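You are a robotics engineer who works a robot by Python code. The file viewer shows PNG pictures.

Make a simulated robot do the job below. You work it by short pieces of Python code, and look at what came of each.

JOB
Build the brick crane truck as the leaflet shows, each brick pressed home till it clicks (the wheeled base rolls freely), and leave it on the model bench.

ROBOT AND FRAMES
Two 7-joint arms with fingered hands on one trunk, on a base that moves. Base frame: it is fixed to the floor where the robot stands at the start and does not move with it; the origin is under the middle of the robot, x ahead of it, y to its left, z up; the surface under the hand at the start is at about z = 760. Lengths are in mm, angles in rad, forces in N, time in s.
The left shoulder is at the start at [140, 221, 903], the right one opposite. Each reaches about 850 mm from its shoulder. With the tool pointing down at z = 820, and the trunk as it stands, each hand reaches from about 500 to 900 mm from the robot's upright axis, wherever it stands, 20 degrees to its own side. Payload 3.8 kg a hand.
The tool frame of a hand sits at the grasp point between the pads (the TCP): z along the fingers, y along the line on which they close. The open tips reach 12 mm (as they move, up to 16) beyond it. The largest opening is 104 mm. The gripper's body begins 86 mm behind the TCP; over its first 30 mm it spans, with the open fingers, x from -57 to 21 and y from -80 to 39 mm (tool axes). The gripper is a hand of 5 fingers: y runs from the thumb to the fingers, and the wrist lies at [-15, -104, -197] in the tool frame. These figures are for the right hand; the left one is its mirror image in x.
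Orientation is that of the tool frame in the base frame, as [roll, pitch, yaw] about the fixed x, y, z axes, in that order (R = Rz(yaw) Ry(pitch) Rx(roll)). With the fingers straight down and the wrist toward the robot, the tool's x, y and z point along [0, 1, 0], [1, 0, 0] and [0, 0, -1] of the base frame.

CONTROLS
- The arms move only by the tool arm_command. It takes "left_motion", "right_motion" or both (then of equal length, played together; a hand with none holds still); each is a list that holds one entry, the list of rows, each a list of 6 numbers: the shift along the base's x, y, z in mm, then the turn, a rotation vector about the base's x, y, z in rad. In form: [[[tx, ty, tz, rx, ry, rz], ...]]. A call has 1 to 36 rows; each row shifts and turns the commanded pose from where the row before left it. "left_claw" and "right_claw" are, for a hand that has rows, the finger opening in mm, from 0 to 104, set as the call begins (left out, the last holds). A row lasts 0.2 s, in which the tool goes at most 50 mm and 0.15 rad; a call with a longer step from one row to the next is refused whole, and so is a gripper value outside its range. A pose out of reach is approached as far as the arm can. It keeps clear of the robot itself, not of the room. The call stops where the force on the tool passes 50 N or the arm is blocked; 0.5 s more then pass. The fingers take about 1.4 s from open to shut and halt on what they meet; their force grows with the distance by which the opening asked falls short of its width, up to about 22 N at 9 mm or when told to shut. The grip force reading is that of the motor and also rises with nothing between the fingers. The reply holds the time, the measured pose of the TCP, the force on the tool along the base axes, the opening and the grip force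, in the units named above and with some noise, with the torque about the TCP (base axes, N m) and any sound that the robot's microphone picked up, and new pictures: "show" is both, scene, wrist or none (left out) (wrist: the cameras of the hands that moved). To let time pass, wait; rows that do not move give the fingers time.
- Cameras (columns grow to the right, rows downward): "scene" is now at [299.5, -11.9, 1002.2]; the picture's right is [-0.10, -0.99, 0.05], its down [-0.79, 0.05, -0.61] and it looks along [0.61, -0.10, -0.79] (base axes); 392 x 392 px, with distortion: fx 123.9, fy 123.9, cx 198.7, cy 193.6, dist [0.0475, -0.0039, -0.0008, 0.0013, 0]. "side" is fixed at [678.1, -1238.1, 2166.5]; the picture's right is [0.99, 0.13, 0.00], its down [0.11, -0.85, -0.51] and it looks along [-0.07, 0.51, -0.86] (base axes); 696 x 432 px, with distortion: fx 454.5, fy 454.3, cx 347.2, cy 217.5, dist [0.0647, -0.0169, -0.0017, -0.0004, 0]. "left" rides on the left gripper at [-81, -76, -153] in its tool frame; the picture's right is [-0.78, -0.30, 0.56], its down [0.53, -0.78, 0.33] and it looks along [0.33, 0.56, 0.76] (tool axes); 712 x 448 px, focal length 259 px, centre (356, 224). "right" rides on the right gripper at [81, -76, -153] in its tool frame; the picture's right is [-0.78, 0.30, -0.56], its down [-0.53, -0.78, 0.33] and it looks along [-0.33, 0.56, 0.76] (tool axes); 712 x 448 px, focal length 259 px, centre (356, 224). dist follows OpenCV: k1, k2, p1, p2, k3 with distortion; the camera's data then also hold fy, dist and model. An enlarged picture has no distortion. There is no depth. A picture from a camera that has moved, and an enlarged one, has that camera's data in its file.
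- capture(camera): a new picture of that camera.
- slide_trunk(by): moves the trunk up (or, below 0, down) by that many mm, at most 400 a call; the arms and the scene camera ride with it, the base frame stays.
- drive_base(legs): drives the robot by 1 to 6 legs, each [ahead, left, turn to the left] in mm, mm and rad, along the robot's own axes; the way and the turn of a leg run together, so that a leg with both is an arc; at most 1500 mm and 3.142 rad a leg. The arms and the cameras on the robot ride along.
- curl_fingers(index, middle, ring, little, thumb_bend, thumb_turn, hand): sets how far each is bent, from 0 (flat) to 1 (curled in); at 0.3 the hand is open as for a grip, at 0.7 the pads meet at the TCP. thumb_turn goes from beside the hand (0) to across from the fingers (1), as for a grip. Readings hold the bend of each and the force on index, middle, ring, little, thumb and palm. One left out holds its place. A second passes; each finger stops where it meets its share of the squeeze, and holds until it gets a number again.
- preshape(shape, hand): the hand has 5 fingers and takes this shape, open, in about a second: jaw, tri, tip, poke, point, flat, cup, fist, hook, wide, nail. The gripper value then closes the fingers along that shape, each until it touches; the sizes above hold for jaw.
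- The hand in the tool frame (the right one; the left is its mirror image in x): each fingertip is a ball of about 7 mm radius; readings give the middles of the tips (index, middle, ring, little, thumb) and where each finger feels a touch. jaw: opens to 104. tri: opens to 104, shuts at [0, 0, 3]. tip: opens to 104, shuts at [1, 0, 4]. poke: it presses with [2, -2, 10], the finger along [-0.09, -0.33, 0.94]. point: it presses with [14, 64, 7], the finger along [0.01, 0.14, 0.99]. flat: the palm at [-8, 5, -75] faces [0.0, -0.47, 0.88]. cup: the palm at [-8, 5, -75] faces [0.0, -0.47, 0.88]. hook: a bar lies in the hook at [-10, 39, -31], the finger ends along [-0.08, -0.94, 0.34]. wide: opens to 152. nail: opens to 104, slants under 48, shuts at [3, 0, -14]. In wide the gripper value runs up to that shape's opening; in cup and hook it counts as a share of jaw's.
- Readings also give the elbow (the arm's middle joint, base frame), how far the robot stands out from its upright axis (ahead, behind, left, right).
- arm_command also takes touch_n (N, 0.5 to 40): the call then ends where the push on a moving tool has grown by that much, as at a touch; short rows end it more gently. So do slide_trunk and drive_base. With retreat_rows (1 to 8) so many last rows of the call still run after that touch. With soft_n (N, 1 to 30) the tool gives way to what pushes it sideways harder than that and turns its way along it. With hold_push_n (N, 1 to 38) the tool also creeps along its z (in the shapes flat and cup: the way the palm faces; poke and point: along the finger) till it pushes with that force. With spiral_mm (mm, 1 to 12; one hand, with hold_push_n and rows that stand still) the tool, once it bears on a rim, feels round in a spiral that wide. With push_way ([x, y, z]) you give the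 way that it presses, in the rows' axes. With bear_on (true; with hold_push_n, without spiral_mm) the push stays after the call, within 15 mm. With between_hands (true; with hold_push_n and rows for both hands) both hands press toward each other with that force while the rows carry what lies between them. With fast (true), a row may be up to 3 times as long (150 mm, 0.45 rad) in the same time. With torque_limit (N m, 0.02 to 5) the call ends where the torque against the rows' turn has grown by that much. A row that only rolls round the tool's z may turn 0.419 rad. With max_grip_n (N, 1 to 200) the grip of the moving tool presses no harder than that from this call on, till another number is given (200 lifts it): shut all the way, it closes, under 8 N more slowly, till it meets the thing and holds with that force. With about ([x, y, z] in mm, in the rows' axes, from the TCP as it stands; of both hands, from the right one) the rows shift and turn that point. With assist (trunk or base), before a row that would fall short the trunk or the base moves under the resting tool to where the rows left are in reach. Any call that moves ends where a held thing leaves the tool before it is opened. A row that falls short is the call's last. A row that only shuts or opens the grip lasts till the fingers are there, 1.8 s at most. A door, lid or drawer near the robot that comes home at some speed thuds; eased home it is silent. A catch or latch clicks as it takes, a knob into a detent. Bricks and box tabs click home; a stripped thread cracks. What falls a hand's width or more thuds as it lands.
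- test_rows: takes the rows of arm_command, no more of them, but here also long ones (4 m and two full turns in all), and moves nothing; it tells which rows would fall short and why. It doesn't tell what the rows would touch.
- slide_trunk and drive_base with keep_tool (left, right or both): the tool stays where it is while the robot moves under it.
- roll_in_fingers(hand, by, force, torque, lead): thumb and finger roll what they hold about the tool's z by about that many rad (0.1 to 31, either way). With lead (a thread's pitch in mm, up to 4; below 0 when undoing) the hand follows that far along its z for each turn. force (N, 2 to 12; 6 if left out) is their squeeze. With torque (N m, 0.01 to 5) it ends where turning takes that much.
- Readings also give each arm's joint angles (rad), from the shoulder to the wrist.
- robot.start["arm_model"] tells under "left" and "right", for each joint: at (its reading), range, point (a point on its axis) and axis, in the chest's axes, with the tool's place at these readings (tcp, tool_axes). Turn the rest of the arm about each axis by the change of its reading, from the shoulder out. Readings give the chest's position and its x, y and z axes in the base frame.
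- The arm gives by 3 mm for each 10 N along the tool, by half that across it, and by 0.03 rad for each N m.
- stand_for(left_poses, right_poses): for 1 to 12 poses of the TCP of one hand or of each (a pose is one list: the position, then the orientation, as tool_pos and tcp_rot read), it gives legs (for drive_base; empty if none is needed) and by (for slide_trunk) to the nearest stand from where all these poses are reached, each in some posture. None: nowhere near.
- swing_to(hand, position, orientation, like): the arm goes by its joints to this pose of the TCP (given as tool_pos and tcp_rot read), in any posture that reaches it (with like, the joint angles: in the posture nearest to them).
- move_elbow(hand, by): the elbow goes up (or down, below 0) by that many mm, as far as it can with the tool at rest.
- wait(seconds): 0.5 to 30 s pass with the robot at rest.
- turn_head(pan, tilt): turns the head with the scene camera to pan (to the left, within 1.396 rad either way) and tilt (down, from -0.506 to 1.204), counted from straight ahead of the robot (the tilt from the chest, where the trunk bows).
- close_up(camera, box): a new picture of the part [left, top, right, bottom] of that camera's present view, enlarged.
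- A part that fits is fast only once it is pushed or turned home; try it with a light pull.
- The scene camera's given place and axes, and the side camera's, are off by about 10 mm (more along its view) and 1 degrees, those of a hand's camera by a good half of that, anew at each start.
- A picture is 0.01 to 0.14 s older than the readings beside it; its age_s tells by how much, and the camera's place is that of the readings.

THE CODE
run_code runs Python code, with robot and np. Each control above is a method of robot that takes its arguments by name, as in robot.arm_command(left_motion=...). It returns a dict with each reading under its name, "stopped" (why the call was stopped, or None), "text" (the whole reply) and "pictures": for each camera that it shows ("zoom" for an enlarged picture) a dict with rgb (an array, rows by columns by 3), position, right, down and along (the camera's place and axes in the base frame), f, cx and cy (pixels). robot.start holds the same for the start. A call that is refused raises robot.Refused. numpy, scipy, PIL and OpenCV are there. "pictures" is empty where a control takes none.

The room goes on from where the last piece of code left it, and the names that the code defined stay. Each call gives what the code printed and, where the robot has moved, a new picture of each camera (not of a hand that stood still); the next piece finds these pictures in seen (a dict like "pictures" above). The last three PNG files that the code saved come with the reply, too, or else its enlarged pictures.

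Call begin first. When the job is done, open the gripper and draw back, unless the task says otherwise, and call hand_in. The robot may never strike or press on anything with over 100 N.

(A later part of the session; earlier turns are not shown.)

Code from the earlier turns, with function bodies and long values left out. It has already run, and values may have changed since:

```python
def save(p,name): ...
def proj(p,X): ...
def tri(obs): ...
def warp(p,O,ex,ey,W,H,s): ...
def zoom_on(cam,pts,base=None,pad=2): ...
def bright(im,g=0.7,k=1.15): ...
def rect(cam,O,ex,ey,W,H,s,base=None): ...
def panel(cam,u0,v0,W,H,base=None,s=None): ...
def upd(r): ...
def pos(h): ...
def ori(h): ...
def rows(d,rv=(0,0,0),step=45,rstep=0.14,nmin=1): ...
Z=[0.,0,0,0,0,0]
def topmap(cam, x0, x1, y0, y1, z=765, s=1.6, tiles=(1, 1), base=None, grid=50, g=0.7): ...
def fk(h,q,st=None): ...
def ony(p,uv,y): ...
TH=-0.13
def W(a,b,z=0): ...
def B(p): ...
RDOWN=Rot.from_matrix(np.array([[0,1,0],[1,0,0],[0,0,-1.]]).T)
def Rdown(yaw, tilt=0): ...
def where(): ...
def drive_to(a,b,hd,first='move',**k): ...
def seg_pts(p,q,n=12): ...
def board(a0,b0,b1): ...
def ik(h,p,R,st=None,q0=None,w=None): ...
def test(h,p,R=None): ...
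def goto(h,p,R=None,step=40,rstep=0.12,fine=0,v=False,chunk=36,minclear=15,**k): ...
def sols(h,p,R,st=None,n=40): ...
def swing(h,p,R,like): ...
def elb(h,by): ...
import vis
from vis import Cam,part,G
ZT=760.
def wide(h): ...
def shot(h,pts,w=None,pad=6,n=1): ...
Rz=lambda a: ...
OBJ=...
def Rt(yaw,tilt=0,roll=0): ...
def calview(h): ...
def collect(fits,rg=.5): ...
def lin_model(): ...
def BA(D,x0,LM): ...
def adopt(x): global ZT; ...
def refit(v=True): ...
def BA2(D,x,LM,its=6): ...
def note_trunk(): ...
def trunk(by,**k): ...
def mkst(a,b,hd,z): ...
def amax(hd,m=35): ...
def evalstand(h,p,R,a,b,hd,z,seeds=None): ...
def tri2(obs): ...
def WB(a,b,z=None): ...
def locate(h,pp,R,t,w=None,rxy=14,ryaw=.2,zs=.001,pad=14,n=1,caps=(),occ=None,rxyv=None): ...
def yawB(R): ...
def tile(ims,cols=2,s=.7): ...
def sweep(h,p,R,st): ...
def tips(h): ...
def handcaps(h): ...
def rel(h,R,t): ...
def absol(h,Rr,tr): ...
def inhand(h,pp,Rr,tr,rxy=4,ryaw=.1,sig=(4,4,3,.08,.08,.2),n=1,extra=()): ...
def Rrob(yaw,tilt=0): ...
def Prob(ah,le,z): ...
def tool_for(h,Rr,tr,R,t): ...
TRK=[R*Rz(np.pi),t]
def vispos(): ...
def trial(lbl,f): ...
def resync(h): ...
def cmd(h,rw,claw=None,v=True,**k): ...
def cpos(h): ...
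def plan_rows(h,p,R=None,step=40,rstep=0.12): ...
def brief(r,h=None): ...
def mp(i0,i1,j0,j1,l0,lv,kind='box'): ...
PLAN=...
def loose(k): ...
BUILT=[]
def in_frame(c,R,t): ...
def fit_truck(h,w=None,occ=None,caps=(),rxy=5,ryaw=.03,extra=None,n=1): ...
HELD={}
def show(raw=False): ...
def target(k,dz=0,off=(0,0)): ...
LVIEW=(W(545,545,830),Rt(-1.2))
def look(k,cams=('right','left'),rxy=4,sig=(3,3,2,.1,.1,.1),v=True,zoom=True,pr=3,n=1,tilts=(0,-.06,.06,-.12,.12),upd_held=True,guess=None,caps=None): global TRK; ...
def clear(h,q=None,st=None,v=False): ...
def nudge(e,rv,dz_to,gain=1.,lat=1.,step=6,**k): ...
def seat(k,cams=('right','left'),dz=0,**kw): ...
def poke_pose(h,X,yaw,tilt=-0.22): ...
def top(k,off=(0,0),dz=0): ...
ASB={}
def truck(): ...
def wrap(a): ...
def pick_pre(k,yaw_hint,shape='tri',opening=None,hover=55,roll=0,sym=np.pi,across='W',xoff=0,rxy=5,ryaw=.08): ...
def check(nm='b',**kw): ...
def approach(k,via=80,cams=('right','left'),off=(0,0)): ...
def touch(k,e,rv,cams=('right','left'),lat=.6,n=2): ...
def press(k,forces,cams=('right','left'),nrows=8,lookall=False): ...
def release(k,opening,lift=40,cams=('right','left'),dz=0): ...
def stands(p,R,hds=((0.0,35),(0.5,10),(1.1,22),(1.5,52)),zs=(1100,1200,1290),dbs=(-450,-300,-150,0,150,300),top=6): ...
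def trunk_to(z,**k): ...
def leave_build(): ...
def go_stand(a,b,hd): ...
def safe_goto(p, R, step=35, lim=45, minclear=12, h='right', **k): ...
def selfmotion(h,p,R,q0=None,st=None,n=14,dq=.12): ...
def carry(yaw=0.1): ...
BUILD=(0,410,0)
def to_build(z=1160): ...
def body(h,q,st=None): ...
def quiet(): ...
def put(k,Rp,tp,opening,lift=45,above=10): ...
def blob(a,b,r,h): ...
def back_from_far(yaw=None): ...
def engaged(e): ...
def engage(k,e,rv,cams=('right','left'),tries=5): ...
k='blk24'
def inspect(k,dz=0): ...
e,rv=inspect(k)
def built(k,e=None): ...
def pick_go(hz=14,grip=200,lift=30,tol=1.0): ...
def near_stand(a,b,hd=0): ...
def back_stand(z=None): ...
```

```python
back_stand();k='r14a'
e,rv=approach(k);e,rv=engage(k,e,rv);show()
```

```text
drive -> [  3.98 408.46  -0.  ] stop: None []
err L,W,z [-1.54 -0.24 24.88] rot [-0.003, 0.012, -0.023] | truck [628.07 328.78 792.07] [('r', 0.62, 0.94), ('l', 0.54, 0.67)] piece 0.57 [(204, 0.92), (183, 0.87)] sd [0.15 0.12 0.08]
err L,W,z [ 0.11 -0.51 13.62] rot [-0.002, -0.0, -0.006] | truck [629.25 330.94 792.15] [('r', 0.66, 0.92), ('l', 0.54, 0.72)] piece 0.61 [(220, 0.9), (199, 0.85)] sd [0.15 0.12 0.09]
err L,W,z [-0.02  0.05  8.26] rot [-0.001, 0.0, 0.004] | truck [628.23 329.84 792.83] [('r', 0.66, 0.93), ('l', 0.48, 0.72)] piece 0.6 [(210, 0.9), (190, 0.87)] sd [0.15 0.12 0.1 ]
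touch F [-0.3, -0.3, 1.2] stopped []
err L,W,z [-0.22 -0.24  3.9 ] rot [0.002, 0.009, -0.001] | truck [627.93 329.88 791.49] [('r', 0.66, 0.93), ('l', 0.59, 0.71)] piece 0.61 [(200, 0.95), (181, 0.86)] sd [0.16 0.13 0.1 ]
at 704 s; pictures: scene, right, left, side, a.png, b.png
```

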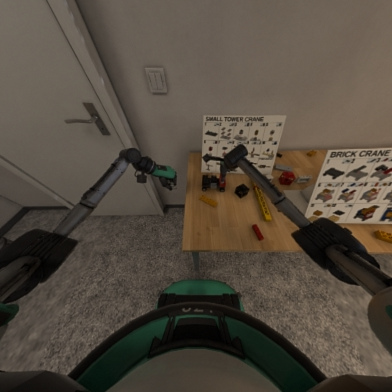

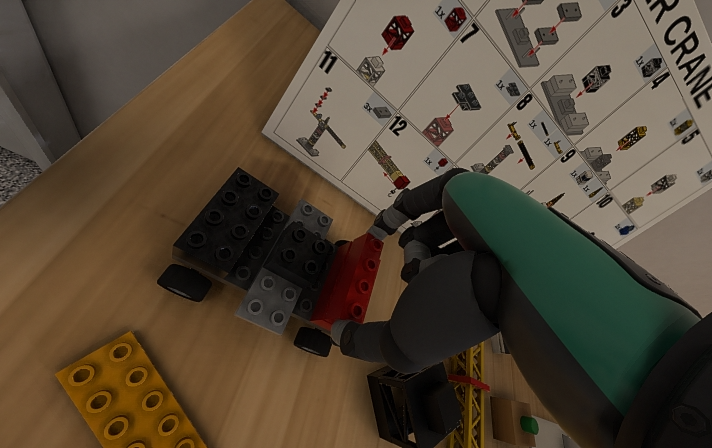

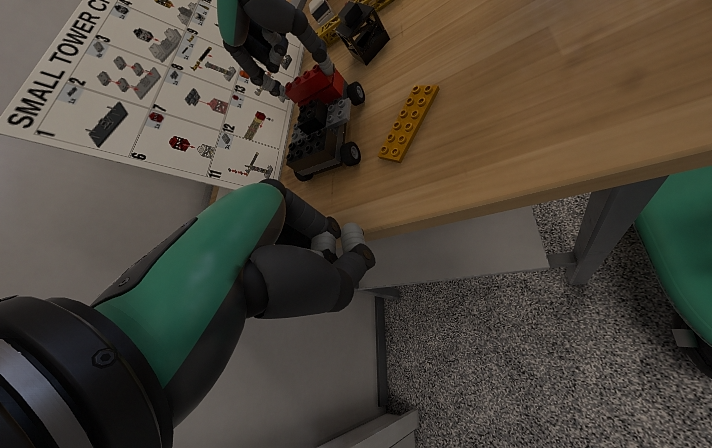

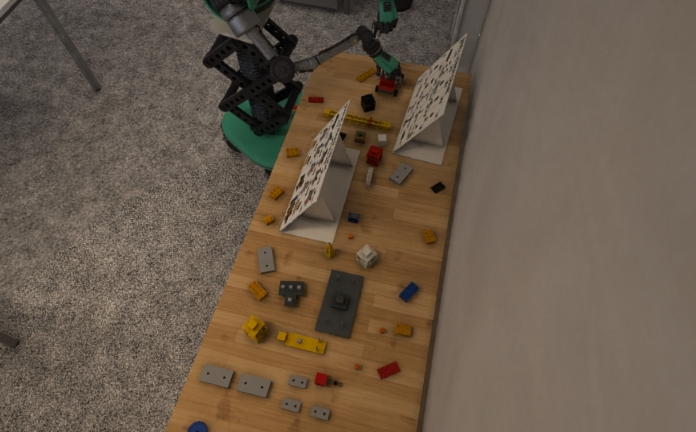

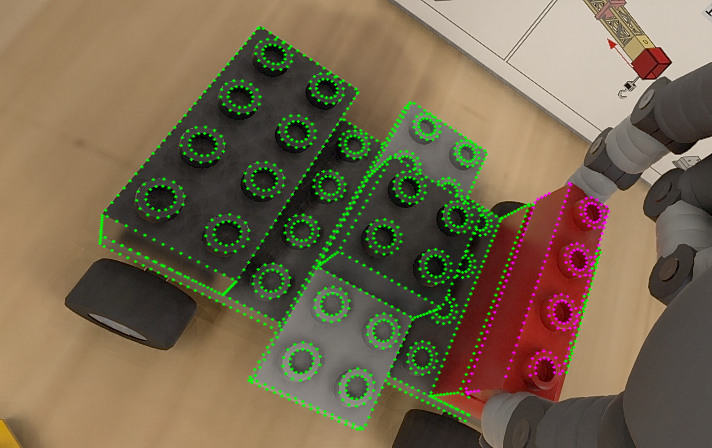

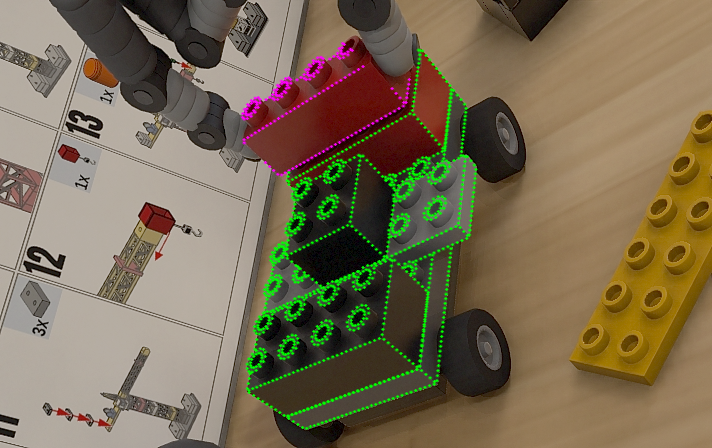

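```python
ok,e,rv=press(k,(8,14,19),lookall=True)
if ok:
    release(k,78);e,rv=inspect(k);built(k,e)
show()
```

```text
right t 706.1 B [627.64 288.19 829.8 ] F [1.2, 0.0, 7.8] M [-0.01, -0.01, 0.03] open 53.0 ff [22.5, 0.0, 0.0, 0.0, 21.9, 0.1] stop: 
err L,W,z [-0.16 -0.17  3.4 ] rot [0.005, 0.038, 0.0] | truck [630.31 330.79 793.2 ] [('r', 0.65, 0.93), ('l', 0.61, 0.73)] piece 0.5 [(220, 0.93), (202, 0.86)] sd [0.14 0.12 0.1 ]
right t 707.9 B [628.52 289.12 827.8 ] F [-0.7, 0.4, 15.4] M [0.07, 0.19, -0.02] open 53.2 ff [22.7, 0.0, 0.1, 0.0, 23.0, 0.0] stop: 
   > heard: click
err L,W,z [-0.23 -0.09  0.4 ] rot [-0.0, 0.004, -0.001] | truck [628.77 330.35 792.87] [('r', 0.66, 0.93), ('l', 0.65, 0.73)] piece 0.63 [(209, 0.95), (187, 0.86)] sd [0.15 0.12 0.1 ]
right t 713.0 B [627.14 288.94 866.4 ] F [-0.8, 0.0, -0.6] M [0.02, 0.03, 0.04] open 78.1 ff [0.0, 0.0, 0.0, 0.0, 0.1, 0.0] stop: 
err L,W,z [-0.17 -0.07  0.46] rot [0.002, 0.001, -0.001] | truck [627.79 329.1  792.12] [('r', 0.62, 0.93), ('l', 0.67, 0.74)] piece 0.74 [(253, 0.98), (228, 0.89)] sd [0.15 0.1  0.08]
err L,W,z [ 0.07 -0.05  0.42] rot [0.003, -0.005, -0.001] | truck [628.59 329.66 792.73] [('r', 0.68, 0.89), ('l', 0.68, 0.74)] piece 0.74 [(253, 0.97), (228, 0.92)] sd [0.12 0.09 0.08]
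at 714 s; pictures: scene, right, side, a.png, b.png
```

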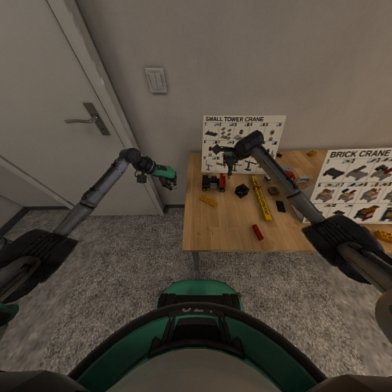

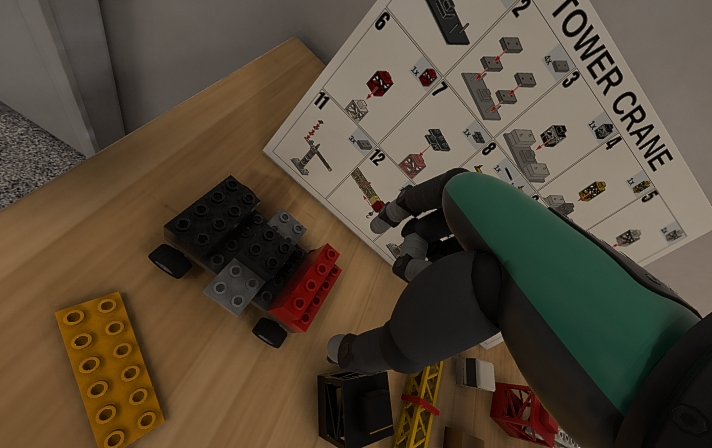

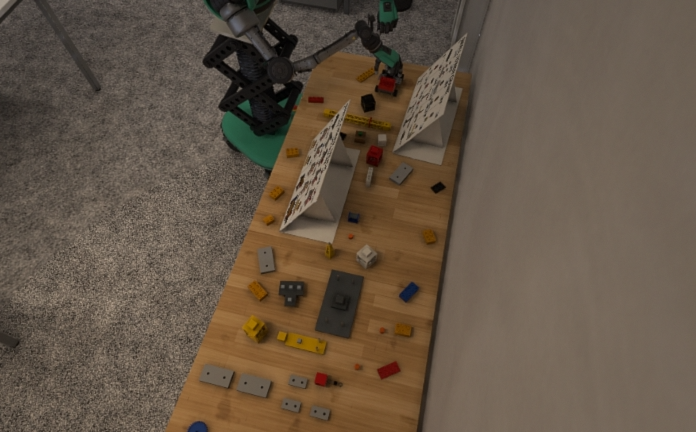

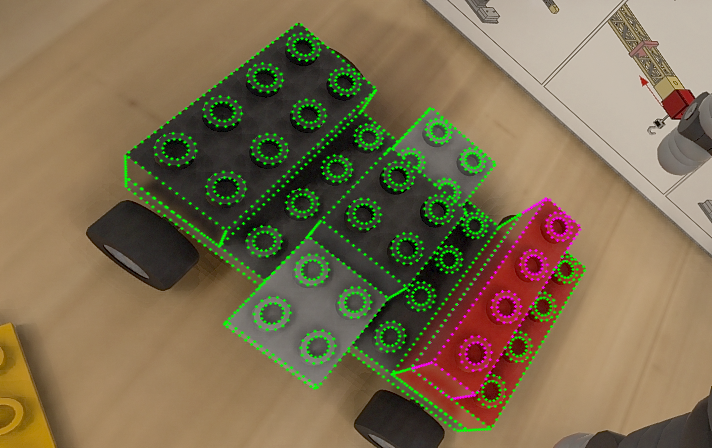

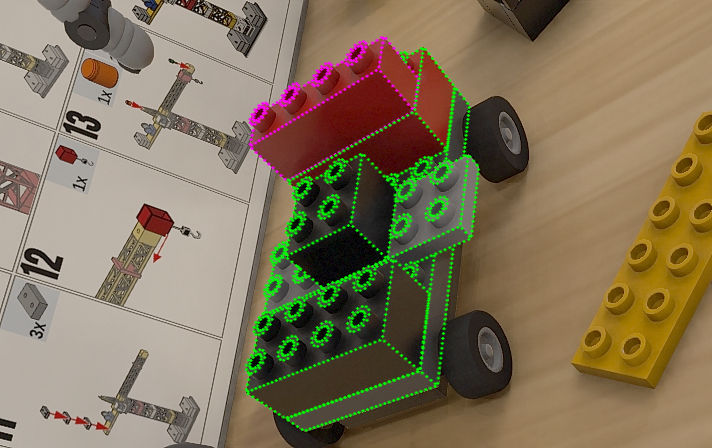

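```python
near_stand(-60,330)
safe_goto(W(450,70,900),Rt(0,0,-0.3));cmd('right',[Z]*2,v=False)
k='blkp24';w=wide('right');caps=handcaps('right')
R,t,c,sc,info=locate('right',loose(k),Rz(TH-0.15-np.pi/2),WB(487,12),w,rxy=14,ryaw=.3,zs=.7,caps=caps);print(k,B(t),round(wrap(yawB(R)+np.pi/2),3),sc,info)
OBJ[k]=(loose(k),R,t);save(vis.draw(c,[OBJ[k]],g=.5),'a.png')
for ro in (0,-.2,-.35):
    q,e_=ik('right',np.r_[t[:2],772],Rt(wrap(yawB(R)+np.pi/2),0,ro));print(ro,e_,clear('right',q,v=True))
```

```text
drive -> [-62.55 335.72  -0.01] stop: None []
right at [449.23  69.93 901.1 ] {'upper': 309, 'elbow': 284, 'fore': 216, 'wrist': 200, 'palm': 108, 'cam': 195, 'fing': 71} [0.665, 0.824, -0.552, 2.089, 0.408, -1.632, 0.559]
blkp24 [487.08  13.24 760.59] -0.207 0.69 [(369, 0.95)]
0 0.00041641967830228783 {'upper': 332, 'elbow': 307, 'fore': 90, 'wrist': 72, 'palm': -3, 'cam': 98, 'fing': 29}
-0.2 0.0002613828850373681 {'upper': 314, 'elbow': 289, 'fore': 105, 'wrist': 87, 'palm': 16, 'cam': 78, 'fing': 29}
-0.35 0.00027556419681492076 {'upper': 301, 'elbow': 276, 'fore': 120, 'wrist': 102, 'palm': 31, 'cam': 60, 'fing': 32}
at 721 s; pictures: scene, right, left, side, a.png
```

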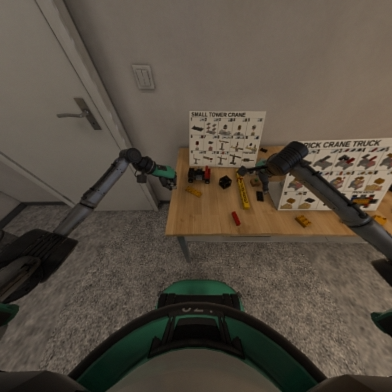

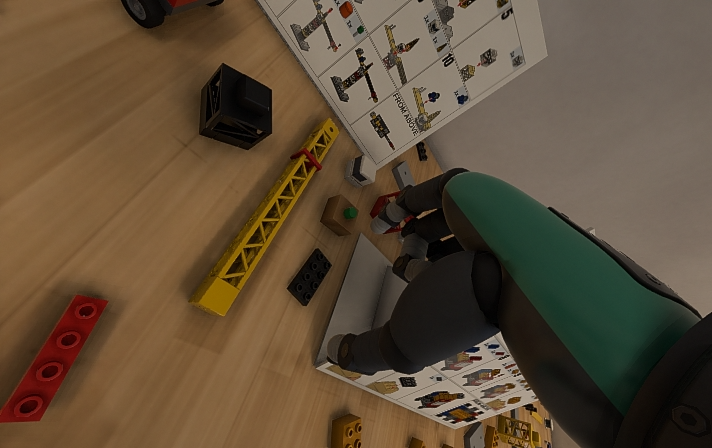

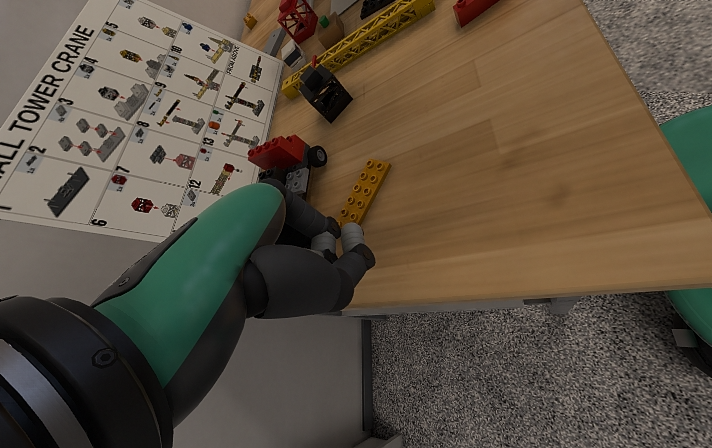

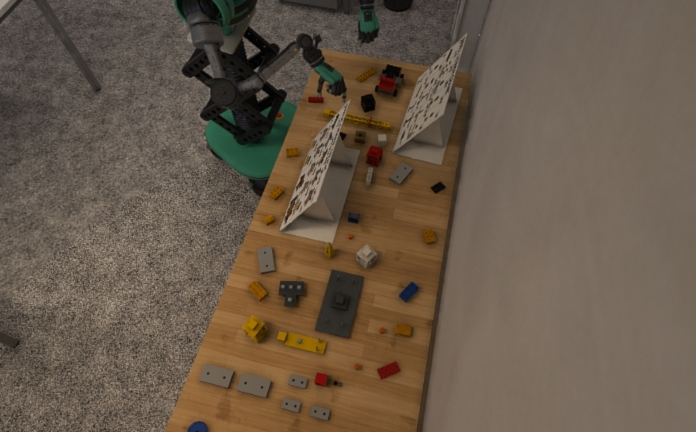

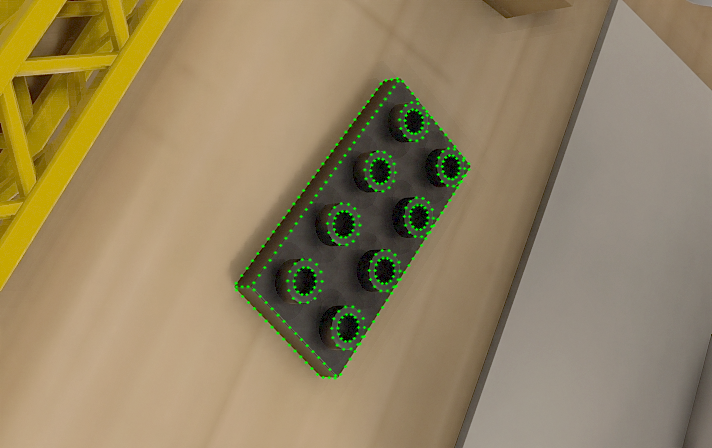

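```python
def plate_go(grip=8,lift=16,tipz=3.4,tol=1.2):
    k=HELD['k'];pp,R,t=OBJ[k];Rg=Rt(HELD['yaw'],0,HELD['roll']);ref=np.array([HELD['xoff'],0,tipz])
    tg=np.r_[t[:2],ZT+11.5]-Rg.apply(ref)
    goto('right',tg+[0,0,15],Rg,step=15)
    r=cmd('right',plan_rows('right',tg,Rg,step=4)+[Z,Z],touch_n=3,v=False)
    if r['stopped']: brief(r,'right'); raise RuntimeError('touched')
    for i in range(3):
        R1,t1,c,sc,info=locate('right',pp,R,t,rxy=3,ryaw=0,zs=1.,caps=handcaps('right'))
        d=(t1+[0,0,11.5])-(pos('right')+Rg.apply(ref));dl=Rt(HELD['yaw']).inv().apply(d)
        print('at grasp: off',dl,info,clear('right'))
        if abs(dl[0])<tol and abs(dl[1])<2 or i==2: break
        cmd('right',[list(map(float,np.r_[d[:2]*.6,2,0,0,0])),[0,0,-2.,0,0,0],Z,Z],v=False)
    r=cmd('right',[Z]*8,hold_push_n=2.5,push_way=[0,0,-1],v=False)
    if r['right_wrist_force'][2]<1.2: r=cmd('right',[Z]*6,hold_push_n=2.5,push_way=[0,0,-1],v=False)
    brief(r,'right')
    r=cmd('right',[Z]*10,claw=0,max_grip_n=grip,hold_push_n=2.5,push_way=[0,0,-1])
    HELD['R'],HELD['t']=rel('right',R1,t1);check('c')
    r=cmd('right',rows([0,0,lift],step=8)+[Z]*2)
    check()
pick_pre(k,-0.2,shape='tip',roll=-0.35,opening=76,hover=45)
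plate_go()
```

```text
right at [487.16  13.47 811.6 ] err 0.46 0.0055 clear 17 q [0.634, 0.771, -0.632, 1.785, 0.225, -1.475, 0.665]
blkp24 [485.65  14.09 760.55] yaw -0.207 0.65 [(358, 0.96)] {'upper': 303, 'elbow': 278, 'fore': 134, 'wrist': 116, 'palm': 31, 'cam': 100, 'fing': 17}
at grasp: off [-2.45  1.32 -0.29] [(341, 0.97)] 30
at grasp: off [0.68 0.01 1.41] [(343, 0.98)] 30
right t 728.5 B [487.73  13.74 772.6 ] F [-0.1, -1.0, 3.5] M [0.02, 0.0, -0.05] open 75.8 ff [1.5, 0.0, 0.1, 0.0, 1.5, 0.0] stop: 
right t 730.8 B [487.97  13.47 774.1 ] F [-0.6, 0.3, 3.3] M [-0.01, 0.0, -0.03] open 56.3 ff [4.0, 0.1, 0.1, 0.0, 4.1, 0.1] stop: 
inhand sc 0.62 [(303, 0.98)] t_rel [ 4.55 -2.56 12.89] tilt(world) [-0.01 -0.  ] yaw -1.771 sd [0.16 0.6  0.45 0.01 0.01 0.01]
right t 731.9 B [486.76  11.9  786.6 ] F [0.2, 0.0, -0.6] M [0.01, 0.01, -0.01] open 28.9 ff [0.1, 0.1, 0.0, 0.0, 0.0, 0.0] stop: stopped in row 4 (right hand): the held thing left the tool; the commanded pose is now the measured one
inhand sc 0.16 [(259, 0.35)] t_rel [ 7.83  0.46 11.43] tilt(world) [ 0.04 -0.01] yaw -1.888 sd [0.37 1.03 0.87 0.02 0.02 0.01]
at 733 s; pictures: scene, right, side, a.png, c.png, b.png
```

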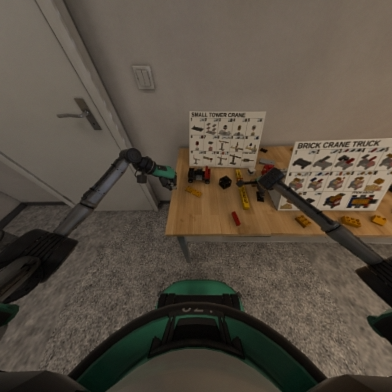

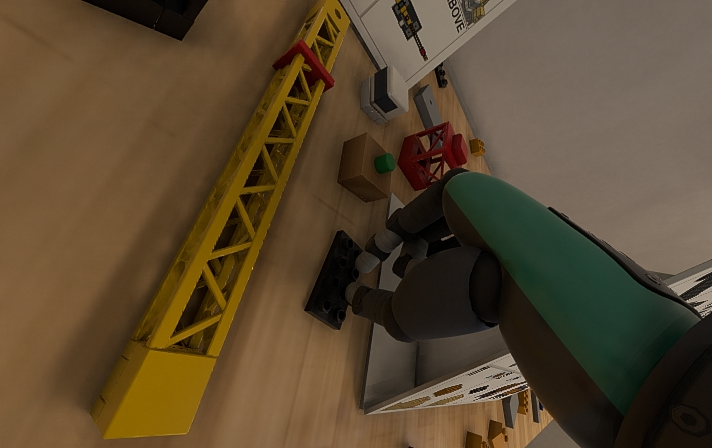

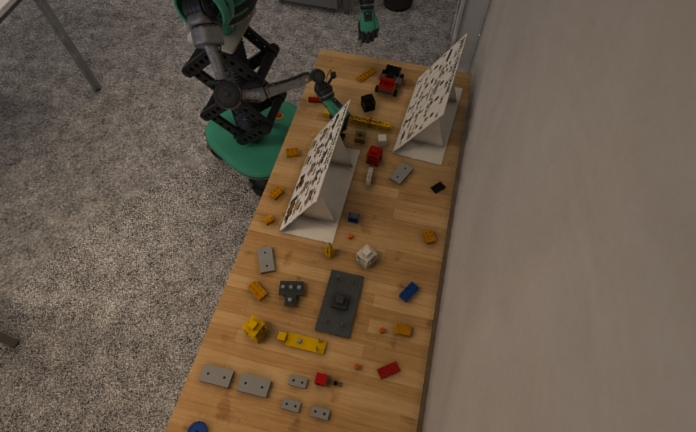

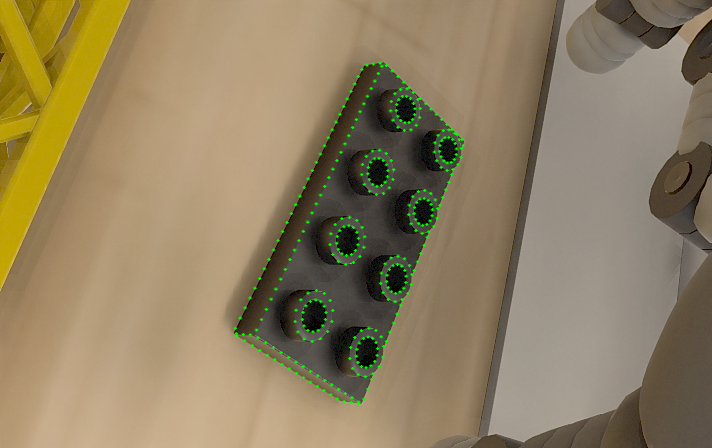

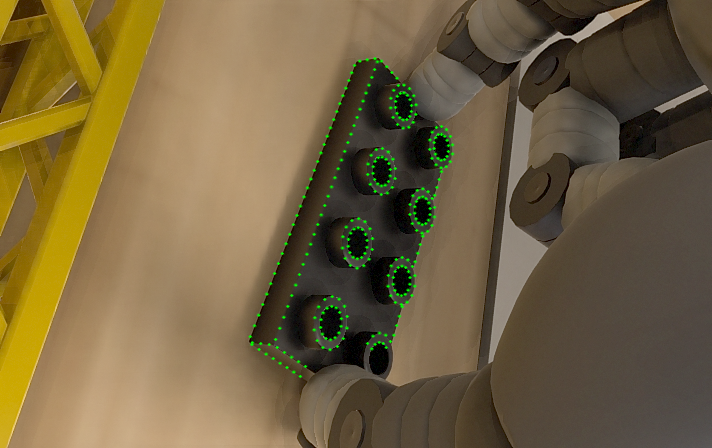

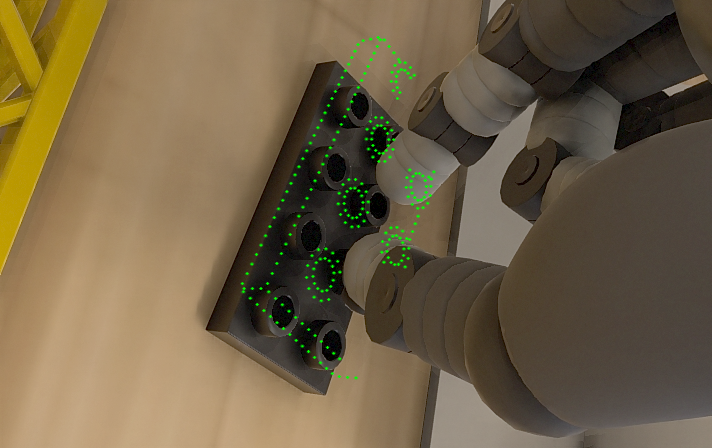

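```python
cmd('right',rows([0,0,15],step=8),v=False);cmd('right',[Z],claw=60,max_grip_n=200,v=False);cmd('right',[Z]*2,v=False)
pp,R,t=OBJ[k]
R,t,c,sc,info=locate('right',pp,R,t,rxy=6,ryaw=.15,zs=.7,caps=handcaps('right'));print(k,B(t),round(wrap(yawB(R)+np.pi/2),3),sc,info);OBJ[k]=(pp,R,t)
yw=wrap(yawB(R)+np.pi/2);Rg=Rt(yw,0,-0.35)
r=cmd('right',[Z],claw=17,v=False);print(r['right_fingertips'])
tg=t+[0,0,6.4+7.5]-Rg.apply([0,0,3.4])
goto('right',tg+[0,0,8],Rg,step=6,v=True)
r=cmd('right',[Z]*10,hold_push_n=3,push_way=[0,0,-1])
print(clear('right',v=True))
c=shot('right',R.apply(vis.corners(pp))+t,pad=25);save(vis.draw(c,[OBJ[k]],g=.5,caps=handcaps('right')),'a.png')
```

```text
blkp24 [485.2   10.92 760.32] -0.202 0.65 [(357, 0.98)]
[[0.9, 12.2, 3.0], [-8.6, -4.0, -47.1], [-25.0, -7.6, -56.1], [-37.8, -7.9, -62.8], [0.3, -14.2, 2.3]]
right at [485.54  12.04 785.3 ] err 0.16 0.0062 clear 24 q [0.593, 0.754, -0.634, 1.745, 0.194, -1.415, 0.681]
right t 741.2 B [485.72  12.17 778.7 ] F [-0.2, -0.5, 2.7] M [0.02, 0.05, 0.0] open 17.9 ff [2.1, 0.0, 0.0, 0.1, 1.2, 0.0] stop: 
{'upper': 304, 'elbow': 279, 'fore': 122, 'wrist': 104, 'palm': 29, 'cam': 68, 'fing': 26}
at 741 s; pictures: scene, right, side, a.png
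```

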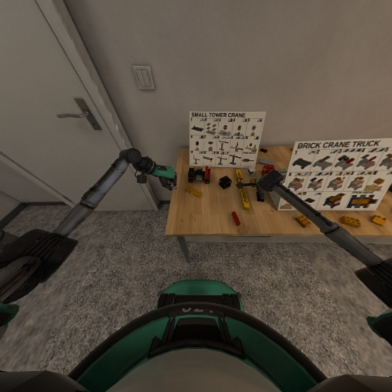

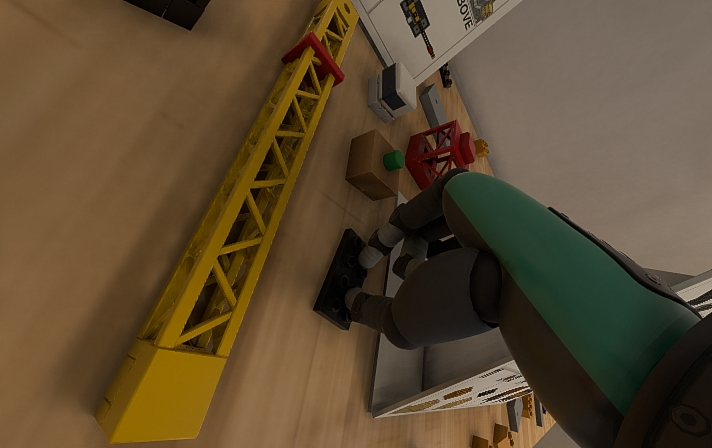

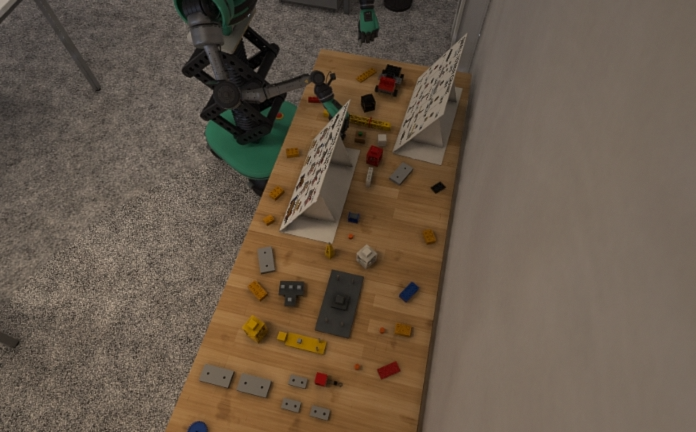

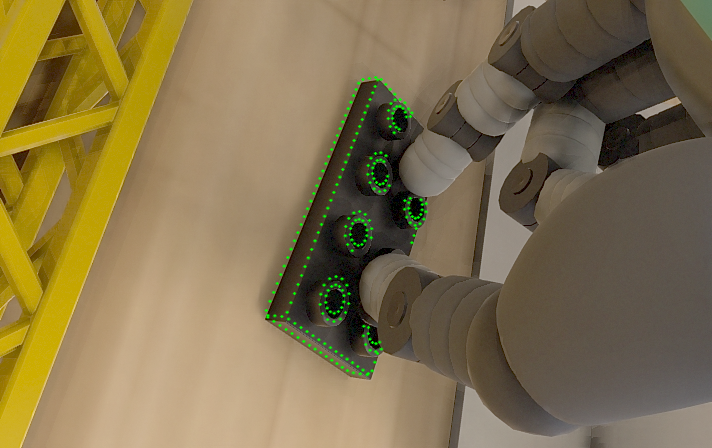

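```python
HELD['R'],HELD['t']=rel('right',R,t)
r=cmd('right',rows(W(-65,10),step=5),hold_push_n=3,push_way=[0,0,-1]);print(clear('right',v=True));cmd('right',[Z]*2,v=False);check('c')
r=cmd('right',rows(W(-62,8),[0,0,-0.35],step=4),hold_push_n=3,push_way=[0,0,-1]);print(clear('right',v=True));cmd('right',[Z]*2,v=False);check()
OBJ[k]=(pp,)+absol('right',HELD['R'],HELD['t']);print(B(OBJ[k][2]))
r=cmd('right',rows([0,0,50],step=8))
```

```text
right t 744.5 B [420.99  22.06 779.  ] F [-0.2, 0.0, 2.7] M [-0.04, 0.0, 0.03] open 16.9 ff [2.3, 0.1, 0.0, 0.1, 0.9, 0.0] stop: 
{'upper': 344, 'elbow': 319, 'fore': 131, 'wrist': 114, 'palm': 52, 'cam': 68, 'fing': 15}
inhand sc 0.41 [(230, 0.95)] t_rel [ 3.95 -0.01 19.11] tilt(world) [-0.01  0.  ] yaw -1.765 sd [0.15 0.49 0.41 0.01 0.01 0.01]
right t 749.0 B [358.2   29.48 779.6 ] F [0.7, -0.1, 4.3] M [0.04, 0.04, -0.03] open 16.7 ff [0.1, 0.1, 0.0, 0.1, 5.1, 0.0] stop: 
{'upper': 347, 'elbow': 322, 'fore': 128, 'wrist': 115, 'palm': 91, 'cam': 69, 'fing': 55}
inhand sc 0.47 [(248, 0.91)] t_rel [ 4.83  0.82 19.17] tilt(world) [-0.01 -0.  ] yaw -2.054 sd [0.13 0.46 0.38 0.01 0.01 0.01]
[357.85  27.24 759.53]
right t 751.2 B [357.39  30.29 827.1 ] F [0.8, -0.7, 0.9] M [-0.01, 0.02, -0.03] open 17.1 ff [0.0, 0.1, 0.0, 0.0, 0.1, 0.0] stop:
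at 751 s; pictures: scene, right, side, c.png, b.png
```

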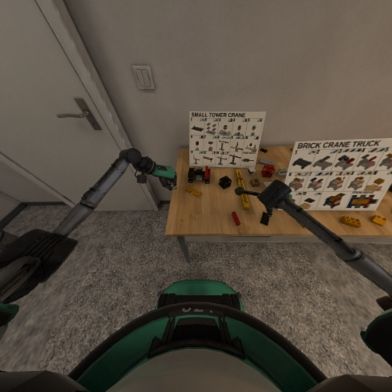

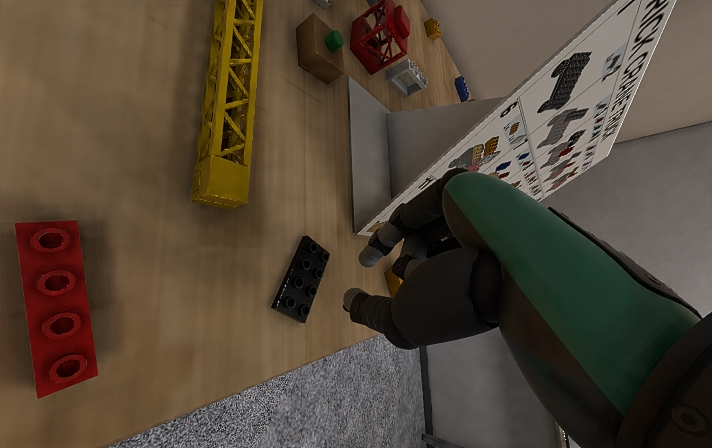

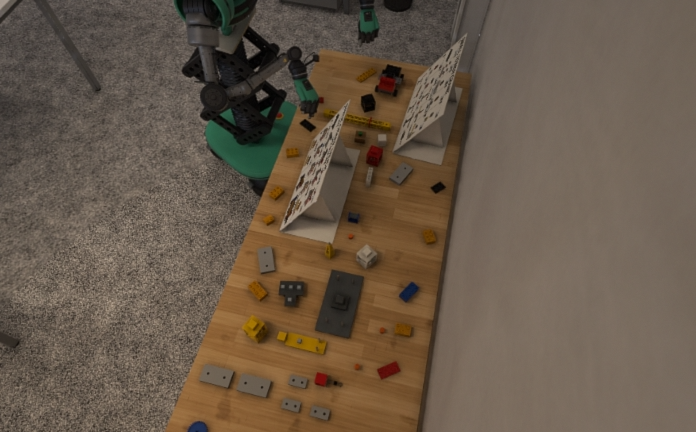

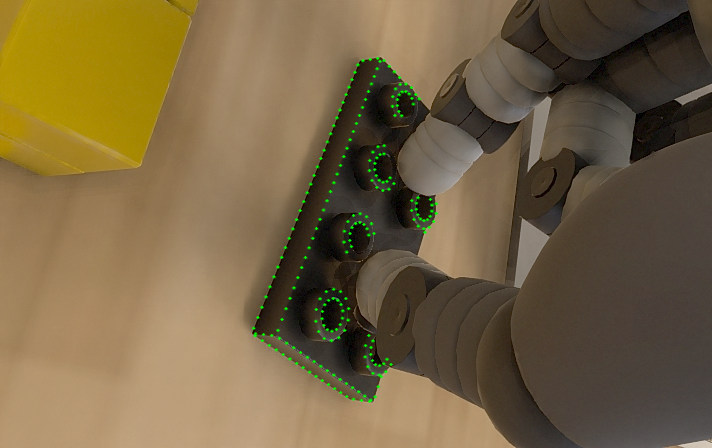

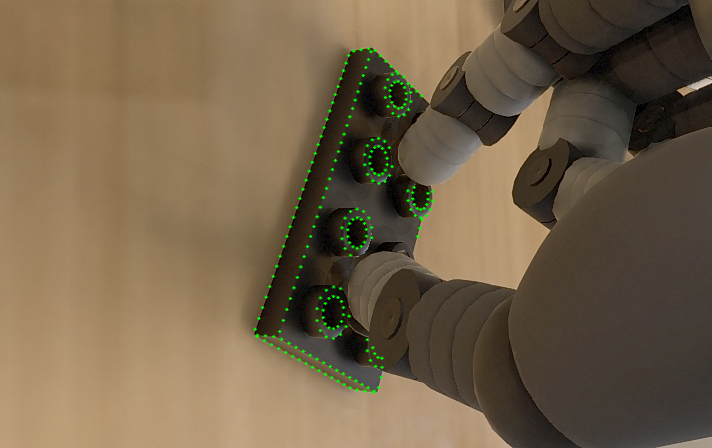

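```python
def nail_go(grip=6,lift=32):
    k=HELD['k'];pp,R,t=OBJ[k];Rg=Rt(HELD['yaw'],0,HELD['roll']);ref=np.array([1.4+HELD['xoff'],-.5,-14.5])
    tg=np.r_[t[:2],ZT+12]-Rg.apply(ref)
    goto('right',tg+[0,0,15],Rg,step=15)
    r=cmd('right',plan_rows('right',tg,Rg,step=4)+[Z,Z],touch_n=3,v=False)
    if r['stopped']: brief(r,'right'); raise RuntimeError('touched')
    for i in range(3):
        R1,t1,c,sc,info=locate('right',pp,R,t,rxy=3,ryaw=0,zs=1.,caps=handcaps('right'))
        d=(t1+[0,0,12])-(pos('right')+Rg.apply(ref));dl=Rt(HELD['yaw']).inv().apply(d)
        print('at grasp: off',dl,info,clear('right'))
        if abs(dl[0])<1.3 and abs(dl[1])<1.8 or i==2: break
        cmd('right',[list(map(float,np.r_[d[:2]*.6,2,0,0,0])),[0,0,-2.,0,0,0],Z,Z],v=False)
    for i in range(3):
        r=cmd('right',[Z]*7,hold_push_n=3,push_way=[0,0,-1],v=False)
        if r['right_wrist_force'][2]>1.8 or sum(r['right_finger forces'])>2: break
    brief(r,'right')
    r=cmd('right',[Z]*10,claw=0,max_grip_n=5,hold_push_n=3,push_way=[0,0,-1])
    HELD['R'],HELD['t']=rel('right',R1,t1)
    r=cmd('right',rows([0,0,lift],step=8)+[Z]*2)
    if r['stopped']: raise RuntimeError('lost')
    r=cmd('right',[Z]*3,claw=0,max_grip_n=grip,v=False)
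    check()
goto('right',W(340,40,870),Rt(0.4),step=25,v=True)
drive_to(-170,250,0);resync('left');resync('right')
pick_pre(k,1.09,shape='nail',across='L',hover=45,rxy=6,ryaw=.12)
nail_go()
```

```text
right at [340.97  40.95 869.9 ] err 1.36 0.0079 clear 89 q [-0.4, 1.169, 0.372, 2.314, 1.091, -1.021, 0.168]
drive -> [-165.73  245.59   -0.  ] stop: None []
right at [358.29  27.28 809.3 ] err 1.69 0.0033 clear 53 q [0.667, 0.794, -0.534, 1.587, 1.353, -1.218, -0.756]
blkp24 [357.91  28.54 760.56] yaw 1.074 0.64 [(327, 0.97)] {'upper': 398, 'elbow': 373, 'fore': 147, 'wrist': 129, 'palm': 70, 'cam': 147, 'fing': 54}
at grasp: off [-0.91  0.42 -0.65] [(301, 0.91)] 39
right t 765.0 B [360.09  28.92 752.7 ] F [0.9, 0.1, 4.4] M [0.02, -0.01, -0.01] open 44.3 ff [1.9, 0.1, 0.0, 0.1, 2.0, 0.1] stop: 
right t 767.4 B [359.77  27.47 752.6 ] F [0.7, -1.1, 3.8] M [-0.03, 0.02, -0.02] open 27.1 ff [6.4, 0.1, 0.0, 0.1, 6.9, 0.0] stop: 
right t 768.7 B [359.62  27.85 785.2 ] F [0.5, 0.1, -0.1] M [0.0, -0.03, 0.01] open 26.6 ff [4.7, 0.0, 0.0, 0.0, 4.7, 0.1] stop: 
inhand sc 0.47 [(292, 0.87)] t_rel [ 2.09 -0.85 -7.15] tilt(world) [-0.06  0.03] yaw 1.061 sd [0.36 0.13 0.41 0.01 0.01 0.01]
at 769 s; pictures: scene, right, left, side, a.png, b.png
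```

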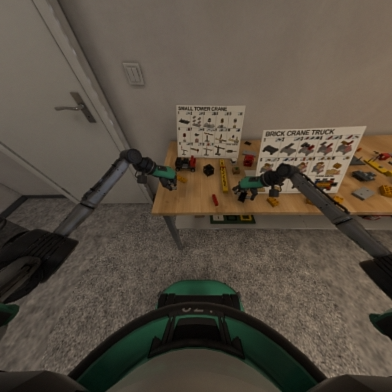

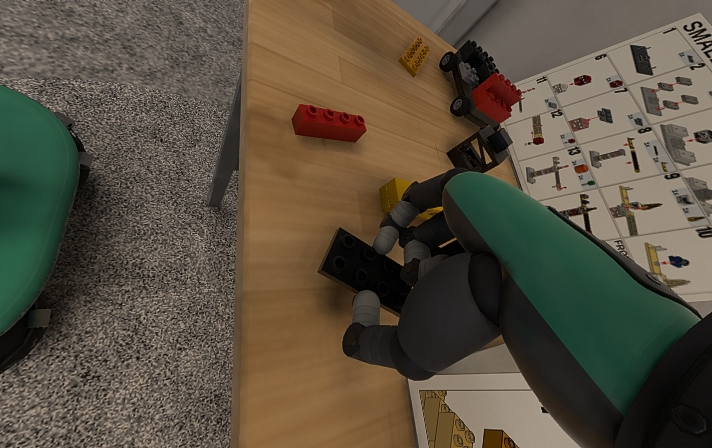

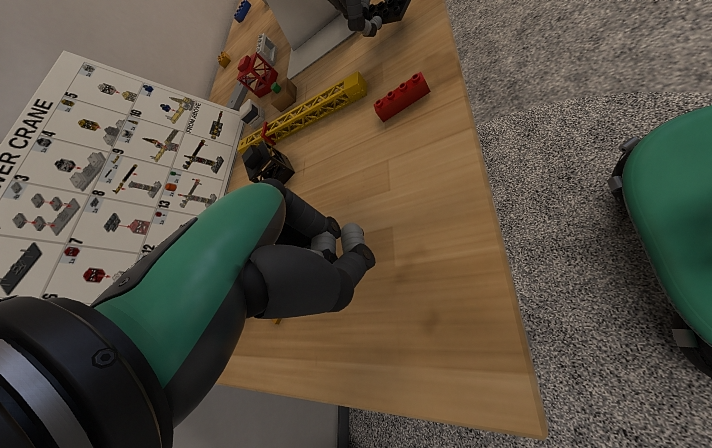

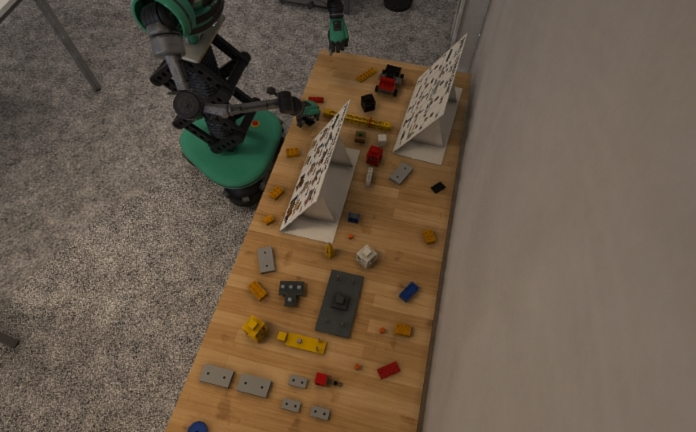

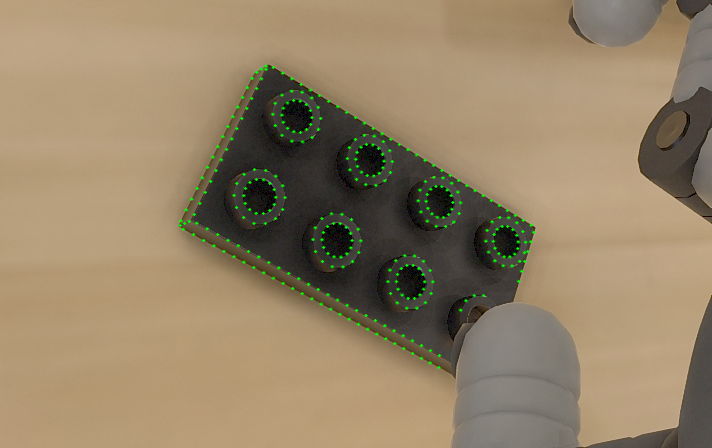

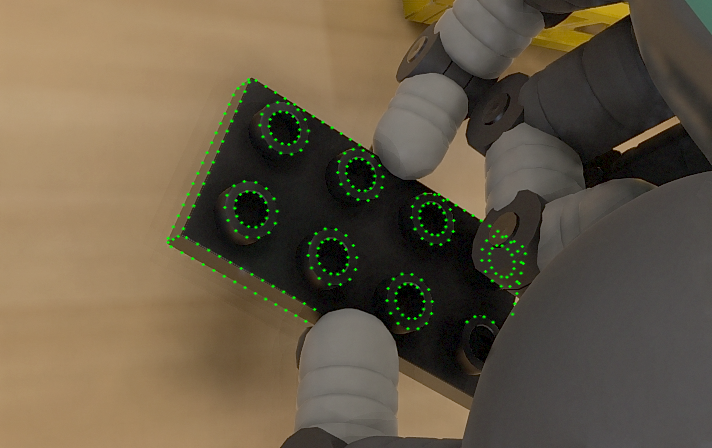

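```python
goto('right',W(370,60,890),Rt(1.2),step=20,v=True)
drive_to(-165,450,0);drive_to(15,450,0);resync('left');resync('right')
goto('left',*LVIEW,chunk=4)
trunk_to(1060,keep_tool='both')
check()
p,Rg=target(k,10);print(yawB(Rg*RDOWN.inv()),test('right',p,Rg)[:100],ik('right',p,Rg)[0])
e,rv=approach(k,via=50);show();print(clear('right',v=True),HELD['t'])
```

```text
right at [371.4   60.46 890.1 ] err 1.47 0.0040 clear 99 q [0.86, 0.721, -0.552, 1.59, 1.379, -1.407, -0.724]
drive -> [-165.64  455.47   -0.  ] stop: None []
drive -> [ 11.45 452.4   -0.  ] stop: None []
trunk 1055.4 stop: None clear 189 47
inhand sc 0.57 [(283, 0.85)] t_rel [ 1.02 -1.95 -5.74] tilt(world) [-0.12  0.05] yaw 1.201 sd [0.37 0.17 0.43 0.01 0.01 0.01]
-1.6495889453148367 every row is in reach
right fingertips at the last pose, as now bent (base frame): [[672.0, 271.0, 8 [ 1.02 -0.35 -0.29  1.23 -0.78 -1.96  1.73]
err L,W,z [ 2.06  0.64 24.01] rot [-0.091, 0.009, 0.006] | truck [628.52 330.25 793.51] [('r', 0.53, 0.77), ('l', 0.59, 0.67)] piece 0.52 [(299, 0.87), (229, 0.89)] sd [0.09 0.07 0.07]
err L,W,z [-0.96  0.37 13.6 ] rot [-0.001, 0.002, 0.003] | truck [627.25 330.67 792.29] [('r', 0.6, 0.76), ('l', 0.45, 0.57)] piece 0.53 [(284, 0.87), (238, 0.92)] sd [0.09 0.08 0.08]
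err L,W,z [-0.19  1.31  8.89] rot [-0.004, -0.003, -0.004] | truck [627.06 330.67 793.38] [('r', 0.64, 0.78), ('l', 0.48, 0.57)] piece 0.54 [(293, 0.83), (246, 0.94)] sd [0.09 0.07 0.08]
{'upper': 211, 'elbow': 198, 'fore': 132, 'wrist': 114, 'palm': 133, 'cam': 109, 'fing': 81} [-0.75  0.02 -7.42]
at 789 s; pictures: scene, right, left, side, a.png, b.png
```

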